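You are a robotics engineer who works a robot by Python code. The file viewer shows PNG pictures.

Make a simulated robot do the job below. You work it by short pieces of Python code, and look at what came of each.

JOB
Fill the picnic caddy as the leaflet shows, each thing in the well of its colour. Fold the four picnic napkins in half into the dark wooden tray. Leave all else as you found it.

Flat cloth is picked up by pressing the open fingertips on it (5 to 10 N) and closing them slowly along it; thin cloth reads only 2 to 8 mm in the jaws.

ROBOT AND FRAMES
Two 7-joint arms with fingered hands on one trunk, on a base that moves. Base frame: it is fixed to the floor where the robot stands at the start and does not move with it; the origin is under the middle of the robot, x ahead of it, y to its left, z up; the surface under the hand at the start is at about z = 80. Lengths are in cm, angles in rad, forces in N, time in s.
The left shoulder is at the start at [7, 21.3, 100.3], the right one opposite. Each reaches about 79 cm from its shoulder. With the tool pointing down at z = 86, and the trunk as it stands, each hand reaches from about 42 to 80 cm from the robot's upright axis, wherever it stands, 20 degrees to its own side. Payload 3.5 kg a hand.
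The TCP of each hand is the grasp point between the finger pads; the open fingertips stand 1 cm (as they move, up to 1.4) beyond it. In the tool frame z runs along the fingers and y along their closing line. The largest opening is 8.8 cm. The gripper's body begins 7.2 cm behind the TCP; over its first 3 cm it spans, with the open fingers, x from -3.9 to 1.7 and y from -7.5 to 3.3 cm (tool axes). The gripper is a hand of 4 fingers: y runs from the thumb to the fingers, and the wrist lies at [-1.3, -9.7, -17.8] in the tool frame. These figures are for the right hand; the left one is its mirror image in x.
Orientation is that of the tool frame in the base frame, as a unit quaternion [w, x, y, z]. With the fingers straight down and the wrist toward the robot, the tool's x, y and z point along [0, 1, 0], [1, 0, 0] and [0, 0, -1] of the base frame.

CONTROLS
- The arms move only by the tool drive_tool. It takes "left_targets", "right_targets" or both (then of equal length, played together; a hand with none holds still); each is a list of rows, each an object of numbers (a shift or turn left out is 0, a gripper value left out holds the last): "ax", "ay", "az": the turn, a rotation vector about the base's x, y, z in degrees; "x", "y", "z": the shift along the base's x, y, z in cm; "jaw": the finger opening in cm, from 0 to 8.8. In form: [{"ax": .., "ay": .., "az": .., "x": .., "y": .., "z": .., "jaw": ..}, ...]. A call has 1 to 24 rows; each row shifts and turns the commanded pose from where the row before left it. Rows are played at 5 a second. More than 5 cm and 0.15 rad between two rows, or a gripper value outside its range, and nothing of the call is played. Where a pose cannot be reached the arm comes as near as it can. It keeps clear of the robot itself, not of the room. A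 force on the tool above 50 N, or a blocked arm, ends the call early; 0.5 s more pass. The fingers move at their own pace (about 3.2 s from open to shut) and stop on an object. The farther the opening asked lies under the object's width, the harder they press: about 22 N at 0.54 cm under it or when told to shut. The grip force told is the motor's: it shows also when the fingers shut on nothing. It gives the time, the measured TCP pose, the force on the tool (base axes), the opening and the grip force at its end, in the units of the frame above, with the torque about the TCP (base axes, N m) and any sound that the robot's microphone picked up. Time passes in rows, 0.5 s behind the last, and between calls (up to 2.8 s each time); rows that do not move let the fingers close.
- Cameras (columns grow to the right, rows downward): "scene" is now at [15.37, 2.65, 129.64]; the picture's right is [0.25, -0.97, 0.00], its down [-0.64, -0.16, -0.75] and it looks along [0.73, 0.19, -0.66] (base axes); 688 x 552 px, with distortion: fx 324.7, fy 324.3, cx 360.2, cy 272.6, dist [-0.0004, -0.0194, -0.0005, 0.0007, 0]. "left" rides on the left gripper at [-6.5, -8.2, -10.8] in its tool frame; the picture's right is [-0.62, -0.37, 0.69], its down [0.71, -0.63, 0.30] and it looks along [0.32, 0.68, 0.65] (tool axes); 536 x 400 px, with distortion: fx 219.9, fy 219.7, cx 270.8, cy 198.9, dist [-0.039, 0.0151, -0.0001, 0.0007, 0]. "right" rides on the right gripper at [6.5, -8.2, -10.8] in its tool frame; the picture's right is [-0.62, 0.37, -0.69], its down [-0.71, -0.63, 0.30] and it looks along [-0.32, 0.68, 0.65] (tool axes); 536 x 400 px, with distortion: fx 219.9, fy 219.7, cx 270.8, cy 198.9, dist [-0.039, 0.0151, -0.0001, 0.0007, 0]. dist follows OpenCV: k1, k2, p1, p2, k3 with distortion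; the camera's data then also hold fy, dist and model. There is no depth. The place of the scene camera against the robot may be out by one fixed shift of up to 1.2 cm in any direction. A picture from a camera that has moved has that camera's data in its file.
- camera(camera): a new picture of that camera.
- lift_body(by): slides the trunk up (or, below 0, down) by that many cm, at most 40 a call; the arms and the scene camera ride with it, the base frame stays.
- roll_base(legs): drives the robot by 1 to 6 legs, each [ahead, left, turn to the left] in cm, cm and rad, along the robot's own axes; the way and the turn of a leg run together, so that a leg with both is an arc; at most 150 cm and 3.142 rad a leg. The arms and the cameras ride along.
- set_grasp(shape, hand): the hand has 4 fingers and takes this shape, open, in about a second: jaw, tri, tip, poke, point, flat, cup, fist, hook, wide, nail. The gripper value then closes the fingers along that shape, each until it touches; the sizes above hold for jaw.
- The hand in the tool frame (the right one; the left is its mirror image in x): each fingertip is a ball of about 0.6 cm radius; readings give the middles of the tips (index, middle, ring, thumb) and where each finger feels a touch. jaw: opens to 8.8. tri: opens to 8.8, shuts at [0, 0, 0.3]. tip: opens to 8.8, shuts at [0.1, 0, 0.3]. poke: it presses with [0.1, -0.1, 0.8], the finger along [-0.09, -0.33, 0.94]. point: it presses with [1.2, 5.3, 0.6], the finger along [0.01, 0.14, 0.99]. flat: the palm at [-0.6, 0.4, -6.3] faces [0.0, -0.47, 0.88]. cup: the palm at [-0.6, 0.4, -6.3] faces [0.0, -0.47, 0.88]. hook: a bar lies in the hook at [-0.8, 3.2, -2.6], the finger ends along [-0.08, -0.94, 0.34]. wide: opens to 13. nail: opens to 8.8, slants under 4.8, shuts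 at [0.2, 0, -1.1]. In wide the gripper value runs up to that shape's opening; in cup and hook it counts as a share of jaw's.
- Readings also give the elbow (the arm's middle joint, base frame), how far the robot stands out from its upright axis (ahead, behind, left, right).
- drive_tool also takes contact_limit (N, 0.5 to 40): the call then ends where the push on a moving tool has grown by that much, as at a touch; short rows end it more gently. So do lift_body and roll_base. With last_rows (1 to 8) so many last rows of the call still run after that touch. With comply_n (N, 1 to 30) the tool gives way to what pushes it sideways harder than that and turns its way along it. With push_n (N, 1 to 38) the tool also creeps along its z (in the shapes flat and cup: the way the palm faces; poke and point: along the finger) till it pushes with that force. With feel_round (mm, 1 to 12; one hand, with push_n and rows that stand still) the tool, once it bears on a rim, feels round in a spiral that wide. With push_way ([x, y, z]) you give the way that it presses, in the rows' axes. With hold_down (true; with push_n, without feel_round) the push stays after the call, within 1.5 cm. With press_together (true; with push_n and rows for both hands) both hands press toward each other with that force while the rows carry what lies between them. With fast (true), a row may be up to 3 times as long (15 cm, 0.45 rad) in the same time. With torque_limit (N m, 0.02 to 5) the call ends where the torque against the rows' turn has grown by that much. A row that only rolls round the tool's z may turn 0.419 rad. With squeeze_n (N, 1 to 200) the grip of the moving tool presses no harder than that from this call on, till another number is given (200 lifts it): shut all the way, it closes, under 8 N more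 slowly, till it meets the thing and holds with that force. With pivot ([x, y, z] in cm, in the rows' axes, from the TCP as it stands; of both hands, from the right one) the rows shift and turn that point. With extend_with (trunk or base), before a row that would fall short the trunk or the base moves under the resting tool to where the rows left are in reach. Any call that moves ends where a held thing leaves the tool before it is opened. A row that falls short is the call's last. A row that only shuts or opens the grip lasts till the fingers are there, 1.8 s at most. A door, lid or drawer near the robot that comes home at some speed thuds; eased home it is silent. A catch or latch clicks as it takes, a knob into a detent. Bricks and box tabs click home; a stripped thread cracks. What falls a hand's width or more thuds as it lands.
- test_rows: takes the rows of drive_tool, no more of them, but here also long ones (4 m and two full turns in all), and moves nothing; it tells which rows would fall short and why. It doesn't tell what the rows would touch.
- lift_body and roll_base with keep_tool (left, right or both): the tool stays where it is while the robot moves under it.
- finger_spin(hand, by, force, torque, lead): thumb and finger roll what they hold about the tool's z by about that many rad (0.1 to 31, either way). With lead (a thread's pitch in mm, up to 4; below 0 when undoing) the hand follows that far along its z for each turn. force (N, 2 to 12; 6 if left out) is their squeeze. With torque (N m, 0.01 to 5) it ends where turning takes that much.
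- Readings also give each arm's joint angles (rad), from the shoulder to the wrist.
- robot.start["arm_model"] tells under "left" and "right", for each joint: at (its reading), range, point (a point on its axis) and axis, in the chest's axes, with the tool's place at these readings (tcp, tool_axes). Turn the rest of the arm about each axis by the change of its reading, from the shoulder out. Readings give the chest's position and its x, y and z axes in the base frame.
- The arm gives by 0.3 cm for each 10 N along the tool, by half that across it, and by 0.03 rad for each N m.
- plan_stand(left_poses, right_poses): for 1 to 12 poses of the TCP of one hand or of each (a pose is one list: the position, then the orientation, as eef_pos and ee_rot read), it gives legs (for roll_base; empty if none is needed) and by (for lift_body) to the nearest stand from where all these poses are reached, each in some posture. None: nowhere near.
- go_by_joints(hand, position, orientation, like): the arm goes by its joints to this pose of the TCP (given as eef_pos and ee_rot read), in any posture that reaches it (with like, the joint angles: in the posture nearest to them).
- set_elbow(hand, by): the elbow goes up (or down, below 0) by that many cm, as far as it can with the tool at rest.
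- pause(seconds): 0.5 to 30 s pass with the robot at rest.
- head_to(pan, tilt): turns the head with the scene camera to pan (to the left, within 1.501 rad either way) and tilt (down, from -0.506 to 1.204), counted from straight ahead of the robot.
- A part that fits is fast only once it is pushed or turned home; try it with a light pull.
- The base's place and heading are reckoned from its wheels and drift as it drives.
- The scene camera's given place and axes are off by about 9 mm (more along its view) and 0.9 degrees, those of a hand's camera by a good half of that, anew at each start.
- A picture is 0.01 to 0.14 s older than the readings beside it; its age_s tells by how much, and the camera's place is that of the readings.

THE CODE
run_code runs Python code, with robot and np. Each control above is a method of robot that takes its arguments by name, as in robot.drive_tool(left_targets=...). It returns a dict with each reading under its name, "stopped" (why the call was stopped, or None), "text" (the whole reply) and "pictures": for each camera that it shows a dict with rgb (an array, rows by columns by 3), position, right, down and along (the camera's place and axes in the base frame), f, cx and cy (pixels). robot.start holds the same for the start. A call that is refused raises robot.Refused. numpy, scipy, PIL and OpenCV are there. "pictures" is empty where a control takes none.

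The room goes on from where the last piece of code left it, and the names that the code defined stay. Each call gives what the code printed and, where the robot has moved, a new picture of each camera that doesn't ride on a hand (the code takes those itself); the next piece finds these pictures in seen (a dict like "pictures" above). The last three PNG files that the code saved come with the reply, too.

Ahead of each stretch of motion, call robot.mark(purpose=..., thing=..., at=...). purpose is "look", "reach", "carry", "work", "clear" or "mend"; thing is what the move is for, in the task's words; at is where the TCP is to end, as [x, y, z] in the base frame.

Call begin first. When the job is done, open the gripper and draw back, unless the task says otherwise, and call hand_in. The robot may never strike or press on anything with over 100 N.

Request:
begin()

```text
The code runs in /workdir/runs/start0.
time: 0.0
left_eef_pos: [49.91, 27.94, 102.58]
left_ee_rot: [-0.002, 0.705, 0.709, 0.002]
left_contact_force: [0.0, 0.0, 0.0]
left_ft_torque: [0.0, 0.0, 0.0]
left_grip_width: 8.75
left_gripper_force: 0.1
left_shape: jaw
left_fingertips: [[-0.57, 4.84, 0.29], [0.87, 5.02, 0.3], [2.26, 4.92, -0.06], [0.04, -5.02, 0.11]]
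left_joint angles: [2.716, 0.819, 0.946, 1.773, 1.269, -0.271, -0.679]
left_elbow: [17.61, 41.21, 119.49]
right_eef_pos: [55.58, -8.58, 92.9]
right_ee_rot: [0.0, 0.71, 0.705, 0.001]
right_contact_force: [0.0, 0.0, 0.0]
right_ft_torque: [0.0, 0.0, 0.0]
right_grip_width: 8.75
right_gripper_force: 0.0
right_shape: jaw
right_fingertips: [[0.52, 4.87, 0.19], [-0.96, 5.11, 0.28], [-2.29, 5.01, 0.06], [0.0, -4.99, 0.07]]
right_joint angles: [2.48, 0.236, 0.845, 1.719, 0.885, -0.157, -0.119]
right_elbow: [26.5, -26.1, 122.2]
trunk travel left (down, up): [-56.6, 27.4]
robot x, y, heading: [0.19, -0.09, 0.0]
stands out: [62.0, 26.0, 49.0, 33.0]
chest position: [0.3, 0.08, 100.3]
chest axes: [[1.0, 0.0, -0.003], [0.0, 1.0, -0.0009], [0.003, 0.0009, 1.0]]
head pan, tilt: [0.25, 0.716]
at 0 s; pictures: scene
```

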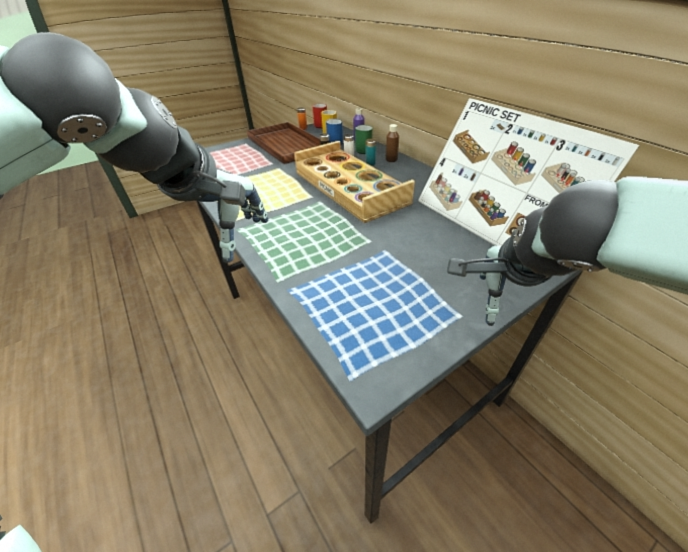

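```python
from PIL import Image
import cv2, json
print(robot.start.keys())
for k,v in robot.start.items():
    if k not in ('pictures',): print(k, v if k!='text' else '')
def save(p,name,scale=1,crop=None):
    im=Image.fromarray(np.asarray(p['rgb']).astype(np.uint8))
    if crop: im=im.crop(crop)
    im=im.resize((int(im.width*scale),int(im.height*scale)),Image.LANCZOS)
    im.save(name)
S0=robot.start['pictures']['scene']
print({k:v for k,v in S0.items() if k!='rgb'})
save(S0,'s0.png',2)
L=robot.camera(camera='left'); R=robot.camera(camera='right')
print(L['text'])
save(L['pictures']['left'],'l.png',2); save(R['pictures']['right'],'r.png',2)
```

```text
dict_keys(['stopped', 'text', 'time', 'left_eef_pos', 'left_ee_rot', 'left_contact_force', 'left_ft_torque', 'left_grip_width', 'left_gripper_force', 'left_shape', 'left_fingertips', 'left_joint angles', 'left_elbow', 'right_eef_pos', 'right_ee_rot', 'right_contact_force', 'right_ft_torque', 'right_grip_width', 'right_gripper_force', 'right_shape', 'right_fingertips', 'right_joint angles', 'right_elbow', 'trunk travel left (down, up)', 'robot x, y, heading', 'stands out', 'chest position', 'chest axes', 'head pan, tilt', 'pictures', 'arm_model'])
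stopped None
text 
time 0.0
left_eef_pos [49.91, 27.94, 102.58]
left_ee_rot [-0.002, 0.705, 0.709, 0.002]
left_contact_force [0.0, 0.0, 0.0]
left_ft_torque [0.0, 0.0, 0.0]
left_grip_width 8.75
left_gripper_force 0.1
left_shape jaw
left_fingertips [[-0.57, 4.84, 0.29], [0.87, 5.02, 0.3], [2.26, 4.92, -0.06], [0.04, -5.02, 0.11]]
left_joint angles [2.716, 0.819, 0.946, 1.773, 1.269, -0.271, -0.679]
left_elbow [17.61, 41.21, 119.49]
right_eef_pos [55.58, -8.58, 92.9]
right_ee_rot [0.0, 0.71, 0.705, 0.001]
right_contact_force [0.0, 0.0, 0.0]
right_ft_torque [0.0, 0.0, 0.0]
right_grip_width 8.75
right_gripper_force 0.0
right_shape jaw
right_fingertips [[0.52, 4.87, 0.19], [-0.96, 5.11, 0.28], [-2.29, 5.01, 0.06], [0.0, -4.99, 0.07]]
right_joint angles [2.48, 0.236, 0.845, 1.719, 0.885, -0.157, -0.119]
right_elbow [26.5, -26.1, 122.2]
trunk travel left (down, up) [-56.6, 27.4]
robot x, y, heading [0.19, -0.09, 0.0]
stands out [62.0, 26.0, 49.0, 33.0]
chest position [0.3, 0.08, 100.3]
chest axes [[1.0, 0.0, -0.003], [0.0, 1.0, -0.0009], [0.003, 0.0009, 1.0]]
head pan, tilt [0.25, 0.716]
arm_model {'left': {'at': [2.71503, 0.81856, 0.94667, 1.77256, 1.26816, -0.27088, -0.67928], 'range': [[-1.15192, 2.96706], [-0.40143, 2.56563], [-2.56563, 2.56563], [0.03491, 2.51327], [-1.46608, 1.46608], [-2.00713, 2.00713], [-3.00197, 3.00197]], 'point': [[6.7, 14.45, 0.05], [6.7, 21.2, 0.05], [9.19, 27.66, 5.57], [17.24, 41.13, 19.32], [34.09, 27.59, 24.99], [39.5, 28.87, 20.37], [42.84, 28.91, 16.0]], 'axis': [[0.0, -1.0, -0.0009], [-0.9116, -0.0004, 0.411], [-0.2808, -0.7296, -0.6235], [0.5643, 0.4, -0.7222], [0.4307, 0.6037, 0.6709], [0.5041, -0.7775, 0.376], [-0.6061, -0.0083, 0.7954]], 'slides': [False, False, False, False, False, False, False], 'tcp': [49.29, 27.77, 2.63], 'tool_axes':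 [[-0.0057, 1.0, 0.0061], [1.0, 0.0057, 0.0054], [0.0053, 0.0062, -1.0]]}, 'right': {'at': [2.47976, 0.23562, 0.84474, 1.71932, 0.88471, -0.15795, -0.11781], 'range': [[-1.15192, 2.96706], [-0.40143, 2.56563], [-2.56563, 2.56563], [0.03491, 2.51327], [-1.46608, 1.46608], [-2.00713, 2.00713], [-3.00197, 3.00197]], 'point': [[6.7, -14.63, 0.02], [6.7, -21.38, 0.02], [11.97, -23.45, 6.82], [26.1, -26.18, 21.92], [39.97, -9.83, 15.62], [45.2, -9.98, 10.63], [48.54, -9.99, 6.26]], 'axis': [[0.0, -1.0, -0.0009], [0.7907, 0.0005, -0.6122], [0.5953, -0.234, 0.7687], [-0.4964, 0.6451, 0.5809], [-0.6823, 0.1238, -0.7205], [-0.1008, -0.9921, -0.075], [0.6078, -0.0018, -0.7941]], 'slides': [False, False, False, False, False, False, False], 'tcp': [55.03, -8.73, -7.07], 'tool_axes': [[0.0075, 1.0, 0.0035], [0.9999, -0.0075, 0.0075], [0.0076, 0.0035, -1.0]]}}
{'position': array([ 15.37,   2.65, 129.64]), 'right': array([ 2.466e-01, -9.691e-01,  1.000e-04]), 'down': array([-0.6378, -0.1624, -0.7529]), 'along': array([ 0.7297,  0.1856, -0.6581]), 'f': 324.7, 'cx': 360.2, 'cy': 272.6, 'fy': 324.3, 'dist': array([-0.0004, -0.0194, -0.0005,  0.0007,  0.    ]), 'model': 'radial', 'age_s': 0.025}
taken
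at 0 s; pictures: s0.png, l.png, r.png
```

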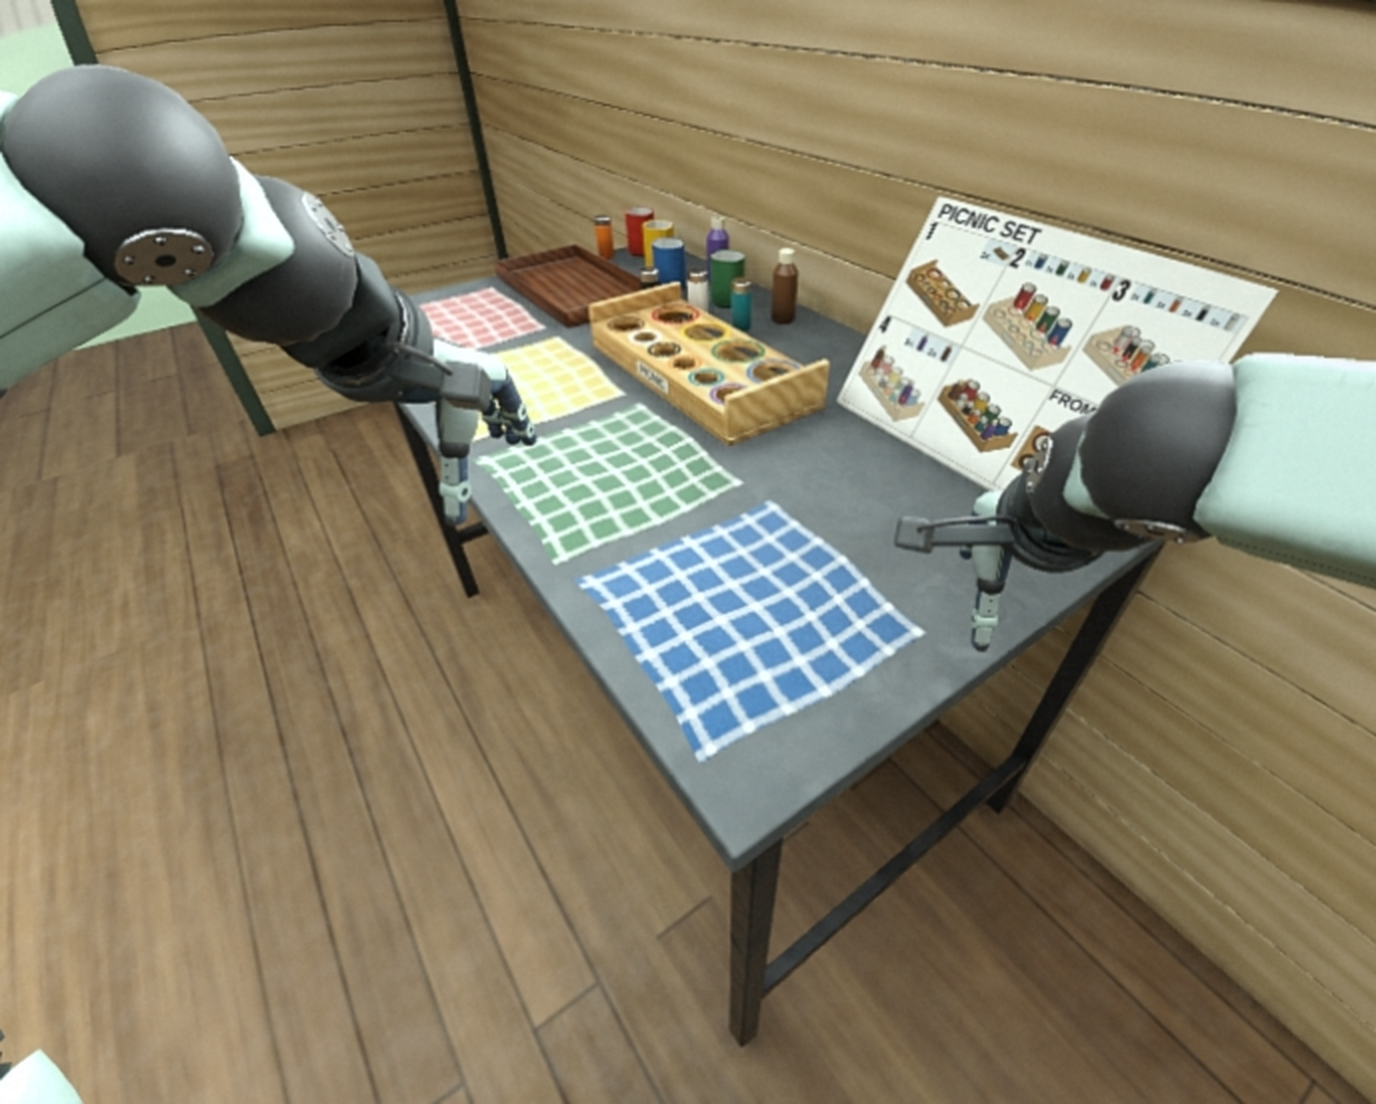

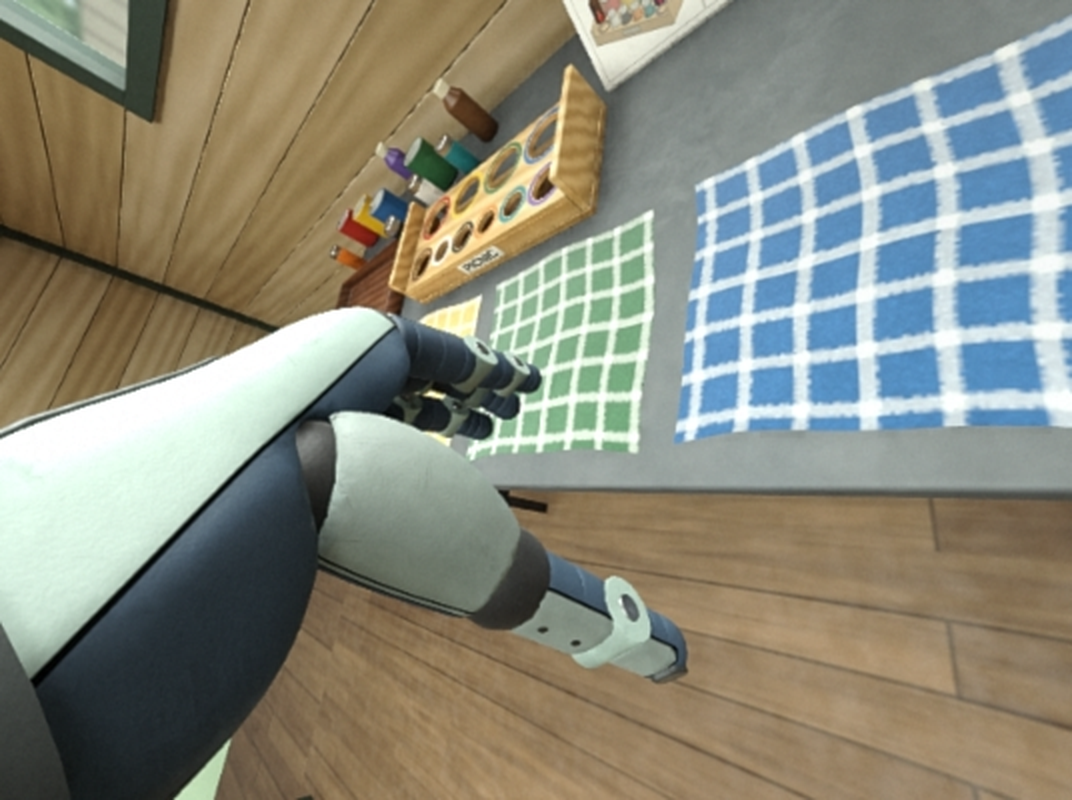

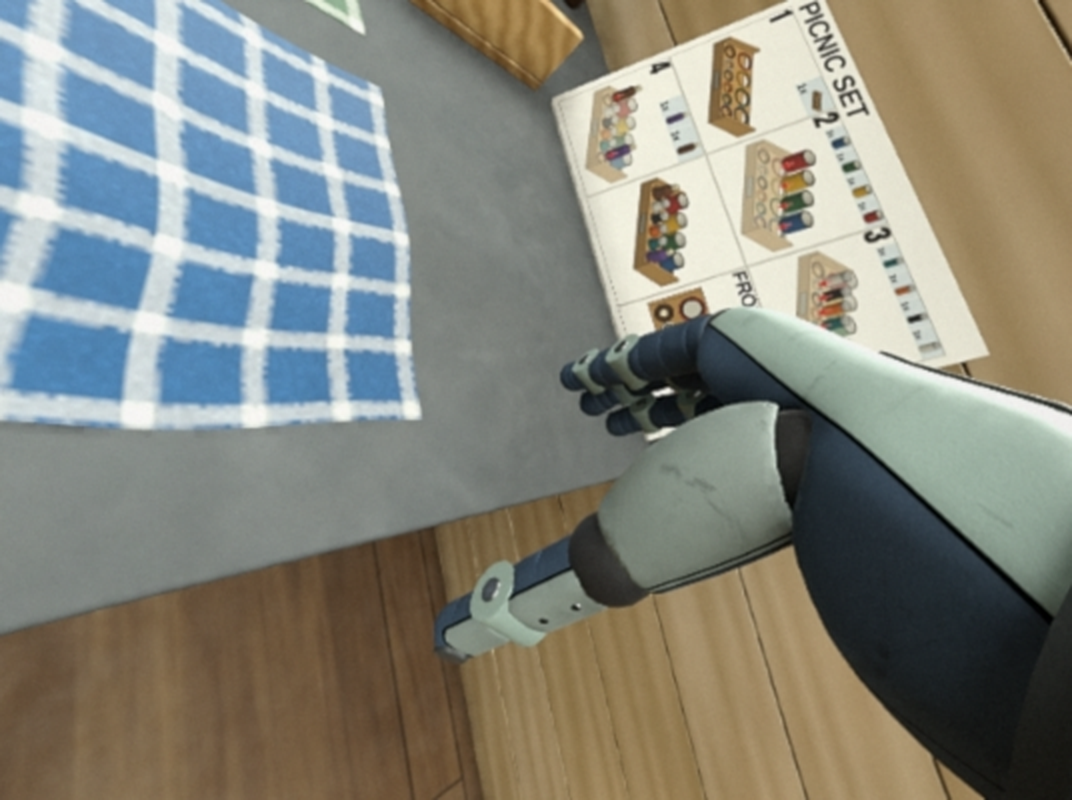

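```python
def KD(p):
    K=np.array([[p['f'],0,p['cx']],[0,p.get('fy',p['f']),p['cy']],[0,0,1.]]); return K,np.array(p.get('dist',np.zeros(5)),float)
def Rm(p): 
    R=np.array([p['right'],p['down'],p['along']],float)
    u,s,vt=np.linalg.svd(R); return u@vt
def ray(p,u,v):
    K,D=KD(p)
    x=cv2.undistortPointsIter(np.array([[[u,v]]],float),K,D,None,None,(3,50,1e-9))[0,0]
    d=Rm(p).T@np.array([x[0],x[1],1]); return d/np.linalg.norm(d)
def onz(p,u,v,z):
    d=ray(p,u,v); o=np.array(p['position'],float); return o+d*(z-o[2])/d[2]
def proj(p,P):
    P=np.atleast_2d(np.array(P,float)); K,D=KD(p)
    c=(P-np.array(p['position']))@Rm(p).T
    uv,_=cv2.projectPoints(c,np.zeros(3),np.zeros(3),K,D); return uv[:,0]
def tri(obs):
    A=np.zeros((3,3));b=np.zeros(3)
    for p,u,v in obs:
        d=ray(p,u,v);M=np.eye(3)-np.outer(d,d);A+=M;b+=M@np.array(p['position'])
    X=np.linalg.solve(A,b)
    res=[np.linalg.norm(np.cross(X-np.array(p['position']),ray(p,u,v))) for p,u,v in obs]
    return X,res
np.set_printoptions(precision=2,suppress=True,linewidth=160)
L0=L['pictures']['left'];R0=R['pictures']['right']
pts={'corner':(735,860),'fedge':(480,512),'fedge2':(403,405),'redge':(1160,545),'blue1':(580,580),'blue2':(770,501),'blue3':(924,632),'blue4':(703,760),
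'g1':(477,460),'g2':(641,404),'g3':(742,483),'g4':(557,564),'y2':(558,337),'y3':(624,393),'r2':(492,288),'r3':(545,327),
'cad_fr':(730,443),'cad_br':(824,405),'cad_fl':(594,345),'leaf_l':(838,405),'leaf_r':(990,490),'tray_fr':(570,326),'tray_fl':(497,275),'brown':(783,320),'orange':(604,256)}
for k,(u,v) in pts.items(): print(k,onz(S0,u/2,v/2,80))
print(tri([(S0,770/2,501/2),(L0,697/2,187/2),(R0,381/2,86/2)]))
print(tri([(S0,924/2,632/2),(R0,420/2,418/2)]))
print(tri([(S0,580/2,580/2),(L0,676/2,441/2)]))
print(tri([(S0,742/2,483/2),(L0,653/2,211/2),(R0,364/2,33/2)]))
print(tri([(S0,838/2,405/2),(L0,608/2,90/2),(R0,552/2,99/2)]))
print(tri([(S0,938/2,197/2),(R0,800/2,0/2)]))
print(tri([(S0,1277/2,291/2),(R0,988/2,354/2)]))
save(S0,'a.png',5,(400,85,660,260))
save(R0,'b.png',5,(260,0,510,230))
save(S0,'c.png',6,(235,85,430,230))
```

```text
corner [35.97  6.77 80.  ]
fedge [69.12 46.96 80.  ]
fedge2 [90.24 72.39 80.  ]
redge [ 83.05 -32.98  80.  ]
blue1 [61.   30.12 80.  ]
blue2 [80.16 12.68 80.  ]
blue3 [62.57 -6.5  80.  ]
blue4 [43.35 11.28 80.  ]
g1 [79.36 53.3  80.  ]
g2 [99.57 36.75 80.  ]
g3 [83.06 16.96 80.  ]
g4 [62.75 33.67 80.  ]
y2 [119.42  59.92  80.  ]
y3 [102.25  40.55  80.  ]
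r2 [139.2   84.43  80.  ]
r3 [123.01  64.26  80.  ]
cad_fr [92.09 20.76 80.  ]
cad_br [106.23   9.28  80.  ]
cad_fl [117.81  52.15  80.  ]
leaf_l [106.76   7.19  80.  ]
leaf_r [ 89.43 -14.3   80.  ]
tray_fr [124.6   59.86  80.  ]
tray_fl [146.78  87.43  80.  ]
brown [137.33  21.25  80.  ]
orange [164.81  69.22  80.  ]
(array([78.31, 11.59, 81.79]), [np.float64(0.8301916492621098), np.float64(0.4893538119480513), np.float64(0.9684531595597144)])
(array([62.46, -6.83, 80.26]), [np.float64(0.3696791203670205), np.float64(0.36967912036702444)])
(array([59.33, 28.88, 82.  ]), [np.float64(0.210631022731064), np.float64(0.21063102273107429)])
(array([81.22, 15.62, 81.67]), [np.float64(0.9430454355871154), np.float64(0.4976192762903381), np.float64(0.915183887471134)])
(array([102.86,   6.06,  82.53]), [np.float64(0.9935713782997149), np.float64(0.099950630861667), np.float64(0.9970445178206123)])
(array([122.58,  -3.29, 106.21]), [np.float64(1.095210444564227), np.float64(1.0952104445642126)])
(array([ 87.49, -33.64, 107.58]), [np.float64(0.6568899720550571), np.float64(0.6568899720550228)])
at 0 s; pictures: a.png, b.png, c.png
```

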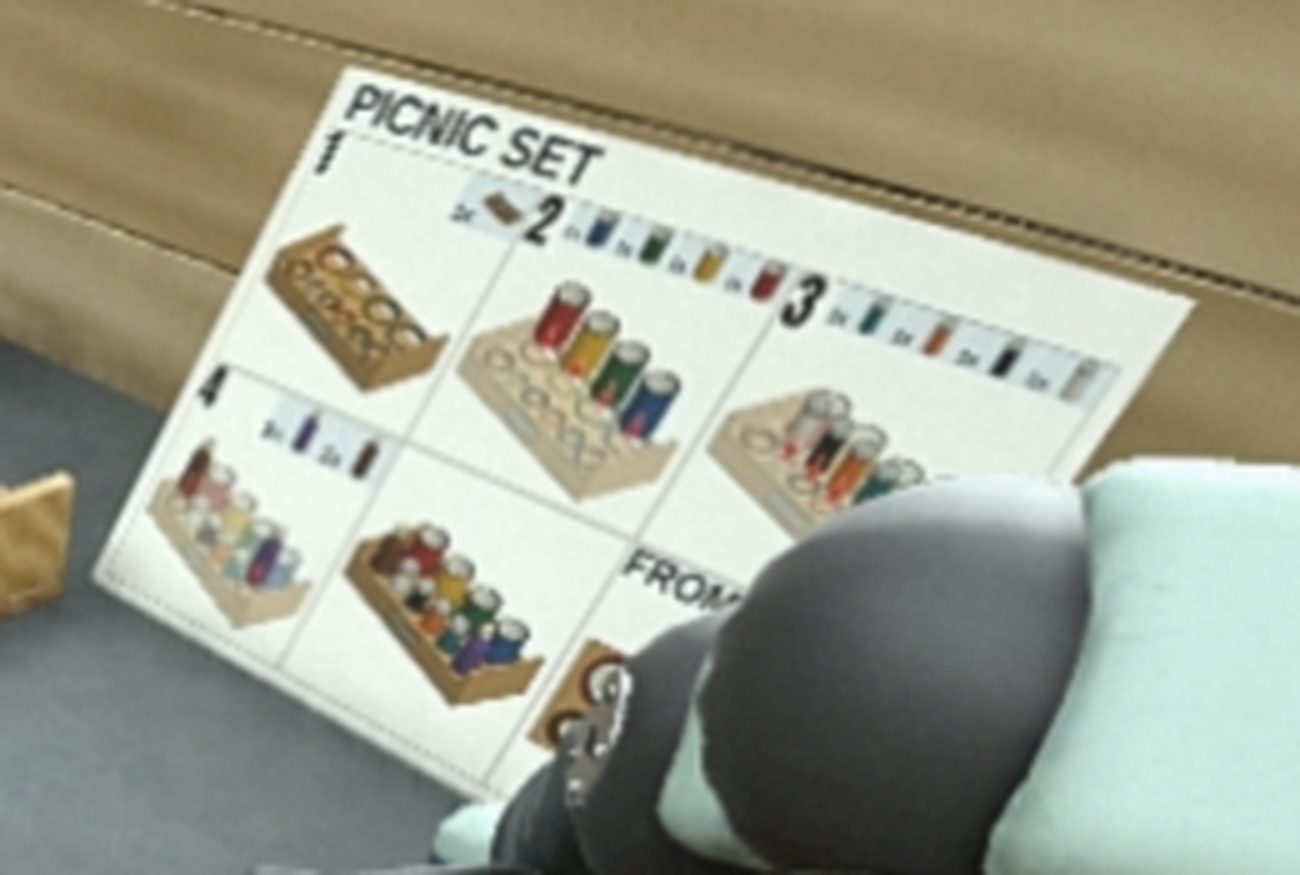

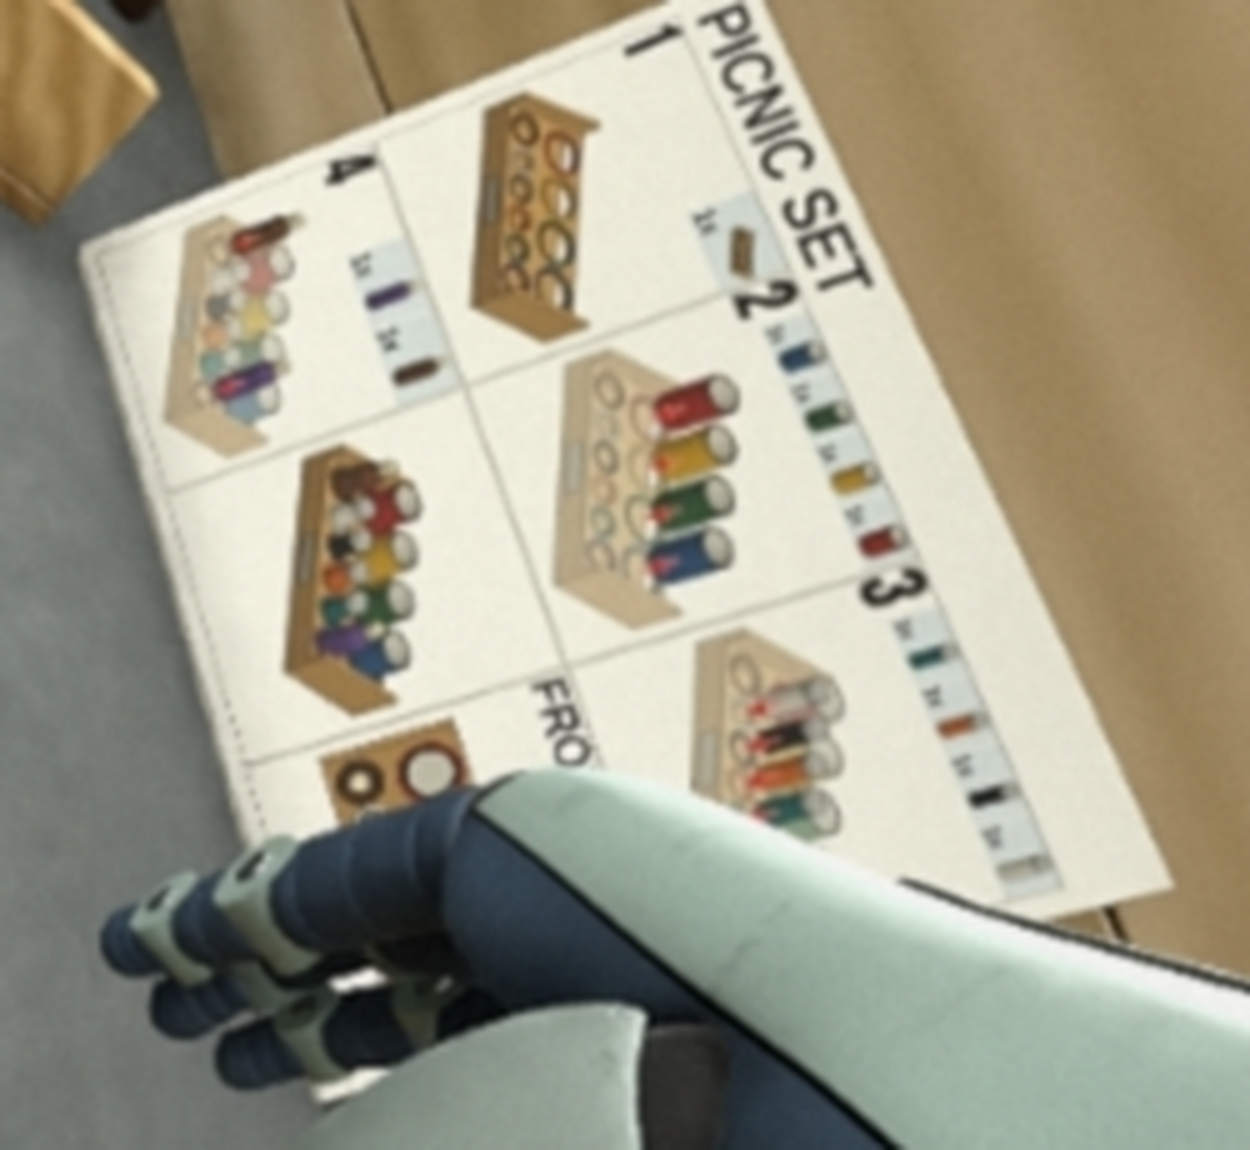

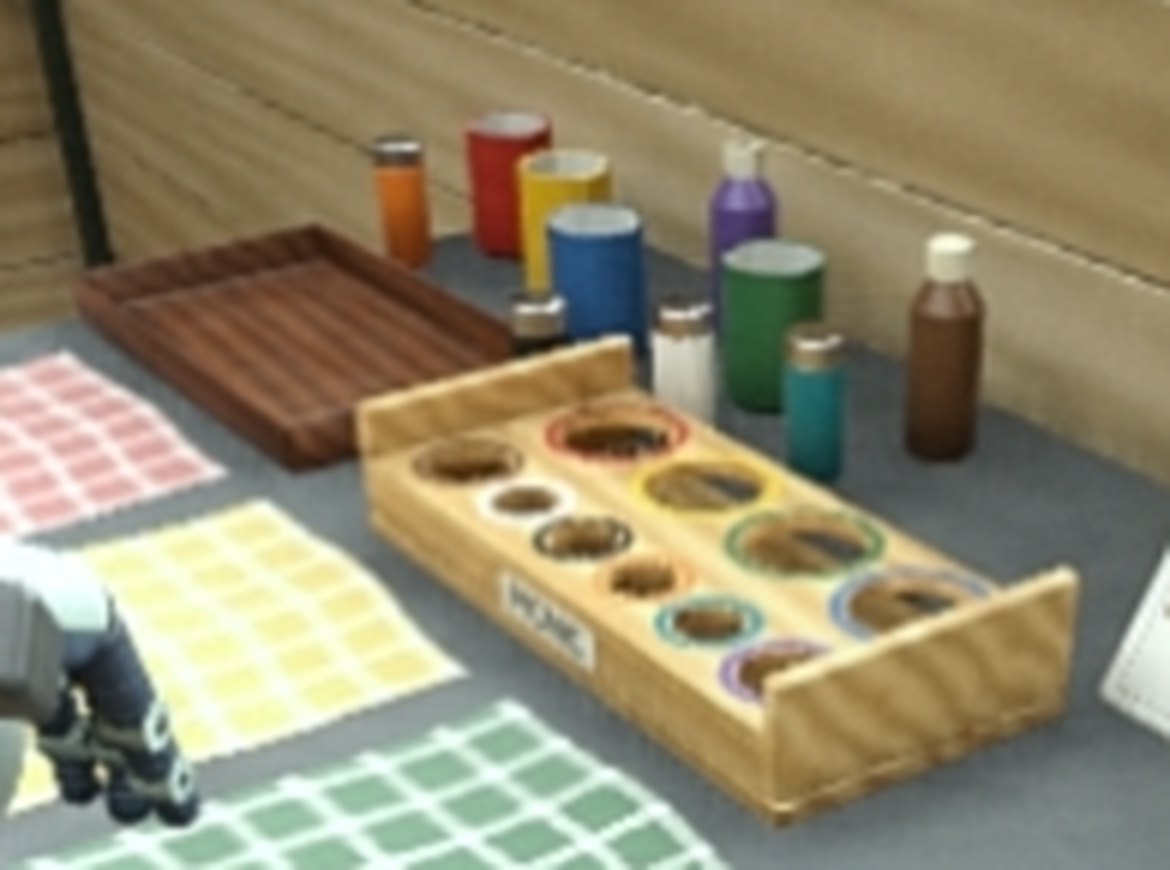

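```python
LOG=[]
def brief(r,keys=None):
    print('t',r.get('time'),'stopped',r.get('stopped'))
    for k in r:
        if k in('text','pictures','stopped','time','arm_model','chest axes'): continue
        if keys and not any(s in k for s in keys): continue
        print(' ',k,r[k])
robot.mark(purpose='reach',thing='the cups behind the picnic caddy',at=[98,62,93])
r=robot.roll_base(legs=[[0,35,-0.69],[0,82,0]])
brief(r)
r=robot.head_to(pan=0.0,tilt=0.716)
brief(r,['head','robot x'])
print(r['pictures'].keys())
```

```text
t 6.7 stopped None
  left_eef_pos [118.34, 88.84, 102.56]
  left_ee_rot [-0.002, 0.898, 0.44, 0.002]
  left_contact_force [-0.2, -0.6, 0.4]
  left_ft_torque [0.07, 0.0, 0.03]
  left_grip_width 8.75
  left_gripper_force 0.0
  left_shape jaw
  left_fingertips [[-0.57, 4.84, 0.29], [0.87, 5.02, 0.3], [2.26, 4.92, -0.06], [0.04, -5.02, 0.11]]
  left_joint angles [2.714, 0.819, 0.946, 1.772, 1.267, -0.272, -0.679]
  left_elbow [101.22, 119.29, 119.51]
  right_eef_pos [100.33, 56.59, 92.91]
  right_ee_rot [-0.001, 0.901, 0.434, 0.001]
  right_contact_force [0.0, 0.0, 0.1]
  right_ft_torque [0.0, 0.0, 0.0]
  right_grip_width 8.78
  right_gripper_force 0.0
  right_shape jaw
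  right_fingertips [[0.52, 4.87, 0.19], [-0.96, 5.11, 0.28], [-2.29, 5.01, 0.06], [0.0, -4.99, 0.07]]
  right_joint angles [2.48, 0.234, 0.845, 1.717, 0.885, -0.161, -0.119]
  right_elbow [66.7, 60.89, 122.22]
  trunk travel left (down, up) [-56.6, 27.4]
  robot x, y, heading [61.73, 97.81, -0.665]
  stands out [62.0, 26.0, 49.0, 33.0]
  chest position [62.14, 97.53, 100.3]
  head pan, tilt [0.25, 0.716]
t 7.9 stopped None
  robot x, y, heading [61.73, 97.83, -0.665]
  head pan, tilt [0.002, 0.716]
dict_keys([])
at 8 s; pictures: scene
```

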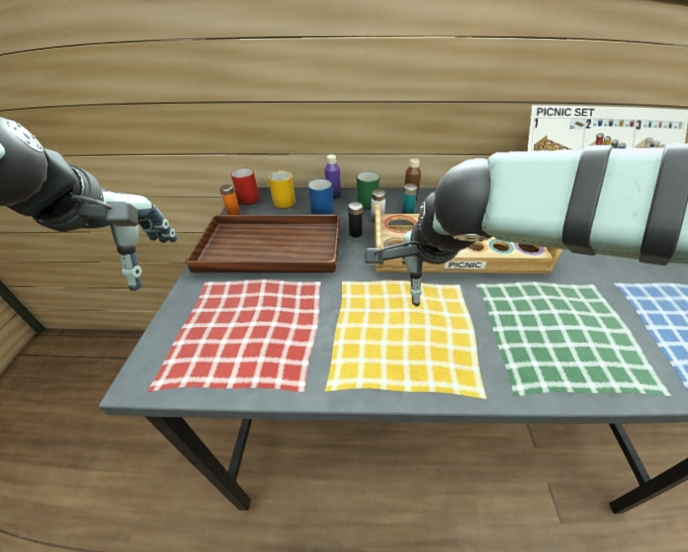

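```python
S1=seen['scene']; print({k:v for k,v in S1.items() if k!='rgb'})
st1=r
L1=robot.camera(camera='left')['pictures']['left']; R1=robot.camera(camera='right')['pictures']['right']
save(S1,'a.png',5,(180,140,450,290))
save(L1,'l.png',2.5); save(R1,'r.png',2.5)
for k,(u,v) in {'cornerL':(100,406),'fedgeR':(687,416),'back1':(300,188),'back2':(430,188),'ledge':(186,270),'red_fl':(149,391),'red_fr':(304,391),'red_br':(320,282),'red_bl':(205,283),'y_fl':(326,390),'y_fr':(486,398),'y_br':(460,285),'y_bl':(343,282),'g_fl':(514,395),'g_fr':(669,396),'g_br':(594,285),'g_bl':(477,285)}.items(): print(k,onz(S1,u,v,80),onz(S1,u,v,81.5))
print('legs',onz(S1,243,511,0),onz(S1,613,514,0),onz(S0,372,523,0),onz(S0,236,298,0))
```

```text
{'position': array([ 74.31,  88.12, 129.64]), 'right': array([-0.62, -0.79,  0.  ]), 'down': array([-0.52,  0.4 , -0.75]), 'along': array([ 0.59, -0.46, -0.66]), 'f': 324.7, 'cx': 360.2, 'cy': 272.6, 'fy': 324.3, 'dist': array([-0.  , -0.02, -0.  ,  0.  ,  0.  ]), 'model': 'radial', 'age_s': 0.024}
cornerL [119.04 105.84  80.  ] [117.69 105.3   81.5 ]
fedgeR [60.28 33.72 80.  ] [60.71 35.36 81.5 ]
back1 [164.93  42.65  80.  ] [162.19  44.02  81.5 ]
back2 [138.47   8.68  80.  ] [136.53  11.08  81.5 ]
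ledge [144.94  84.87  80.  ] [142.8   84.97  81.5 ]
red_fl [117.05  98.85  80.  ] [115.75  98.52  81.5 ]
red_fr [101.44  78.59  80.  ] [100.62  78.88  81.5 ]
red_br [122.09  62.25  80.  ] [120.64  63.03  81.5 ]
red_bl [137.66  82.81  80.  ] [135.75  82.97  81.5 ]
y_fl [99.37 75.64 80.  ] [98.62 76.02 81.5 ]
y_fr [82.33 56.08 80.  ] [82.09 57.05 81.5 ]
y_br [102.1  38.2  80. ] [101.26  39.71  81.5 ]
y_bl [118.91  58.17  80.  ] [117.56  59.07  81.5 ]
g_fl [79.83 52.06 80.  ] [79.66 53.15 81.5 ]
g_fr [63.48 32.12 80.  ] [63.81 33.81 81.5 ]
g_br [83.6 14.5 80. ] [83.31 16.73 81.5 ]
g_bl [99.77 35.21 80.  ] [99.01 36.81 81.5 ]
legs [120.3  101.41   0.  ] [43.01  5.73  0.  ] [40.57  5.16  0.  ] [121.13 100.99   0.  ]
at 8 s; pictures: a.png, l.png, r.png
```

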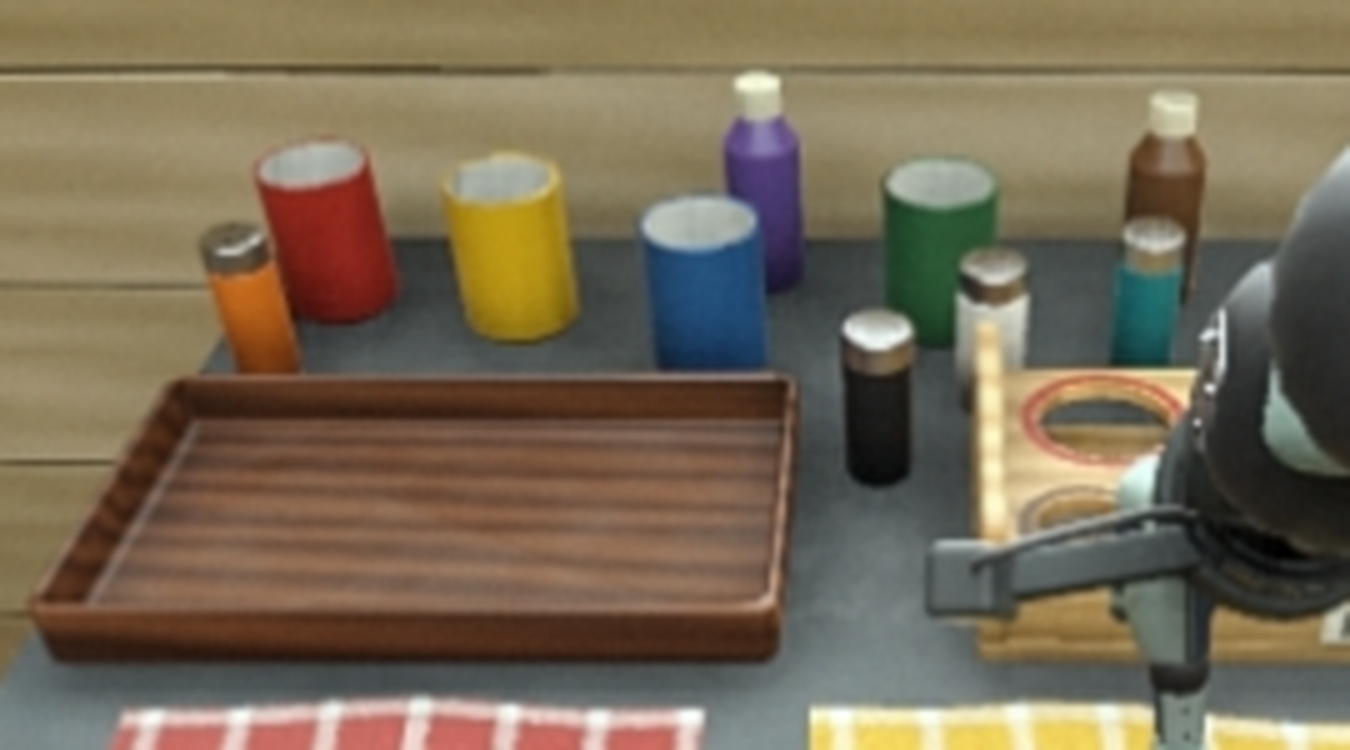

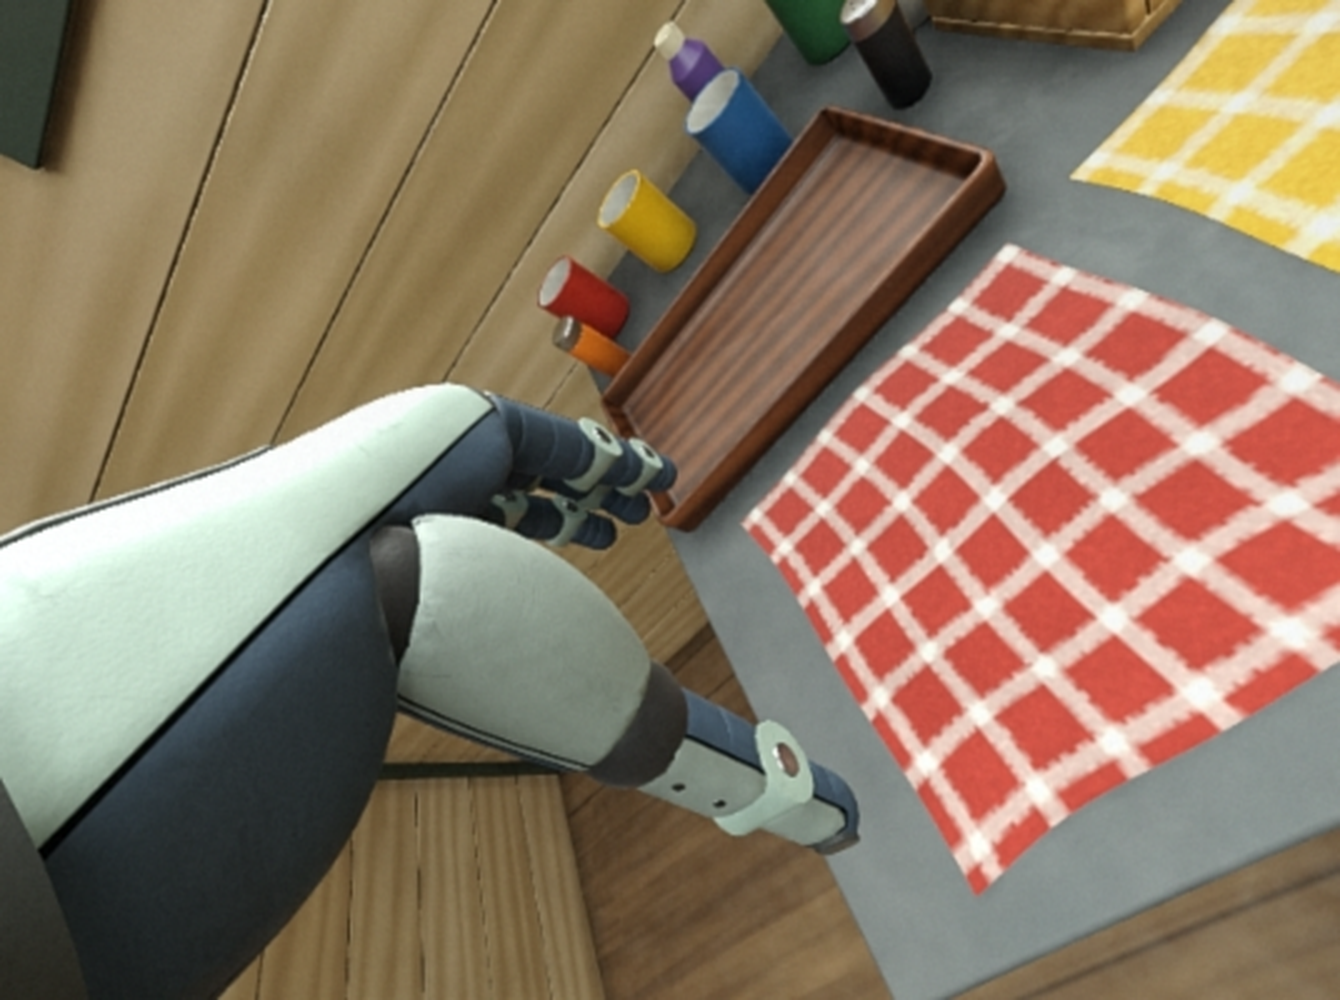

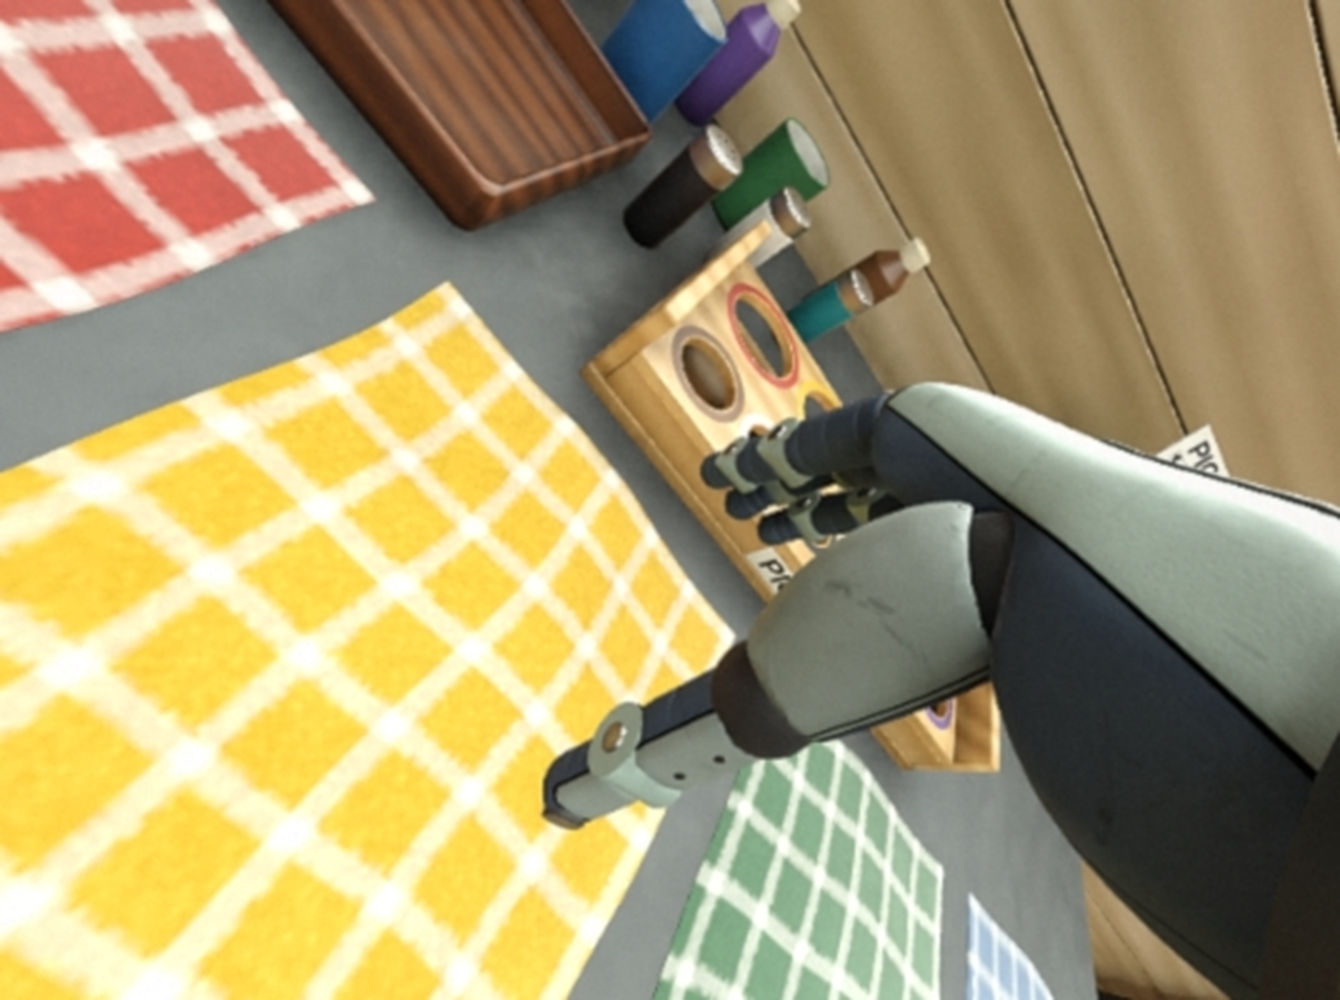

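```python
from scipy.spatial.transform import Rotation as Rot
from PIL import ImageDraw
def qR(q): return Rot.from_quat([q[1],q[2],q[3],q[0]]).as_matrix()
def Rq(R):
    q=Rot.from_matrix(R).as_quat(); return [float(q[3]),float(q[0]),float(q[1]),float(q[2])]
def zoom(p,box,scale,name=None,pts=None,grid=10,circ=None,lines=None):
    x0,y0,x1,y1=box
    img=np.asarray(p['rgb']).astype(np.uint8)
    M=np.array([[scale,0,-x0*scale],[0,scale,-y0*scale]],float)
    o=cv2.warpAffine(img,M,(int((x1-x0)*scale),int((y1-y0)*scale)),flags=cv2.INTER_CUBIC)
    im=Image.fromarray(o); d=ImageDraw.Draw(im)
    if grid:
        for u in range(int(np.ceil(x0/grid))*grid,int(x1),grid):
            d.line([((u-x0)*scale,0),((u-x0)*scale,8)],fill=(255,0,255)); d.text(((u-x0)*scale+2,8),str(u),fill=(255,0,255))
        for v in range(int(np.ceil(y0/grid))*grid,int(y1),grid):
            d.line([(0,(v-y0)*scale),(8,(v-y0)*scale)],fill=(255,0,255)); d.text((10,(v-y0)*scale-5),str(v),fill=(255,0,255))
    if pts is not None:
        for u,v in pts:
            a,b=(u-x0)*scale,(v-y0)*scale; d.line([(a-5,b),(a+5,b)],fill=(255,0,0)); d.line([(a,b-5),(a,b+5)],fill=(255,0,0))
    if circ is not None:
        for u,v,rr in circ:
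            a,b=(u-x0)*scale,(v-y0)*scale; d.ellipse([a-rr*scale,b-rr*scale,a+rr*scale,b+rr*scale],outline=(255,0,0))
    if lines is not None:
        for ln in lines:
            d.line([((u-x0)*scale,(v-y0)*scale) for u,v in ln],fill=(0,255,255))
    if name: im.save(name)
    return im
def tips(st,h): return np.array(st[h+'_eef_pos'])+np.array(st[h+'_fingertips'])@qR(st[h+'_ee_rot']).T
def tipc(p,st,h):
    T=tips(st,h); uv=proj(p,T); return [(u,v,0.6*p['f']/((t-p['position'])@Rm(p)[2])) for (u,v),t in zip(uv,T)]
def sheet(ims,name,cols=2):
    w=max(i.width for i in ims);h=max(i.height for i in ims);rows=(len(ims)+cols-1)//cols
    o=Image.new('RGB',(w*cols,h*rows))
    for k,i in enumerate(ims): o.paste(i,((k%cols)*w,(k//cols)*h))
    o.save(name)
sheet([zoom(L1,(220,160,370,360),4,circ=tipc(L1,st1,'left')),zoom(R1,(200,160,350,360),4,circ=tipc(R1,st1,'right'))],'a.png')
sheet([zoom(S1,(100,190,200,310),6,circ=tipc(S1,st1,'left')),zoom(S1,(360,210,460,330),6,circ=tipc(S1,st1,'right'))],'b.png')
# table frame: x=depth, y=along to the left
TH=-0.675
def R2(t): return np.array([[np.cos(t),-np.sin(t),0],[np.sin(t),np.cos(t),0],[0,0,1.]])
O_T=np.array([37.3,6.0,0])
def toT(P): return (np.array(P,float)-O_T)@R2(TH)
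def frT(P): return np.array(P,float)@R2(TH).T+O_T
def ortho(p,z,xr=(-5,80),yr=(-5,140),res=0.1,conv=frT):
    xs=np.arange(xr[1],xr[0],-res);ys=np.arange(yr[1],yr[0],-res)
    Y,X=np.meshgrid(ys,xs);P=conv(np.stack([X.ravel(),Y.ravel(),np.full(X.size,z)],1))
    c=(P-np.array(p['position']))@Rm(p).T;K,D=KD(p)
    x=c[:,0]/c[:,2];y=c[:,1]/c[:,2];r2=x*x+y*y;f=1+D[0]*r2+D[1]*r2*r2
    u=K[0,0]*(x*f+2*D[2]*x*y+D[3]*(r2+2*x*x))+K[0,2];v=K[1,1]*(y*f+D[2]*(r2+2*y*y)+2*D[3]*x*y)+K[1,2]
    bad=(c[:,2]<1)|(r2>3);u[bad]=-9;v[bad]=-9
    return cv2.remap(np.asarray(p['rgb']).astype(np.uint8),u.reshape(X.shape).astype(np.float32),v.reshape(X.shape).astype(np.float32),cv2.INTER_CUBIC)
sheet([Image.fromarray(ortho(p,80.5,res=0.2)) for p in (S0,S1,L0,L1,R0,R1)],'c.png')
```

```text
at 8 s; pictures: a.png, b.png, c.png
```

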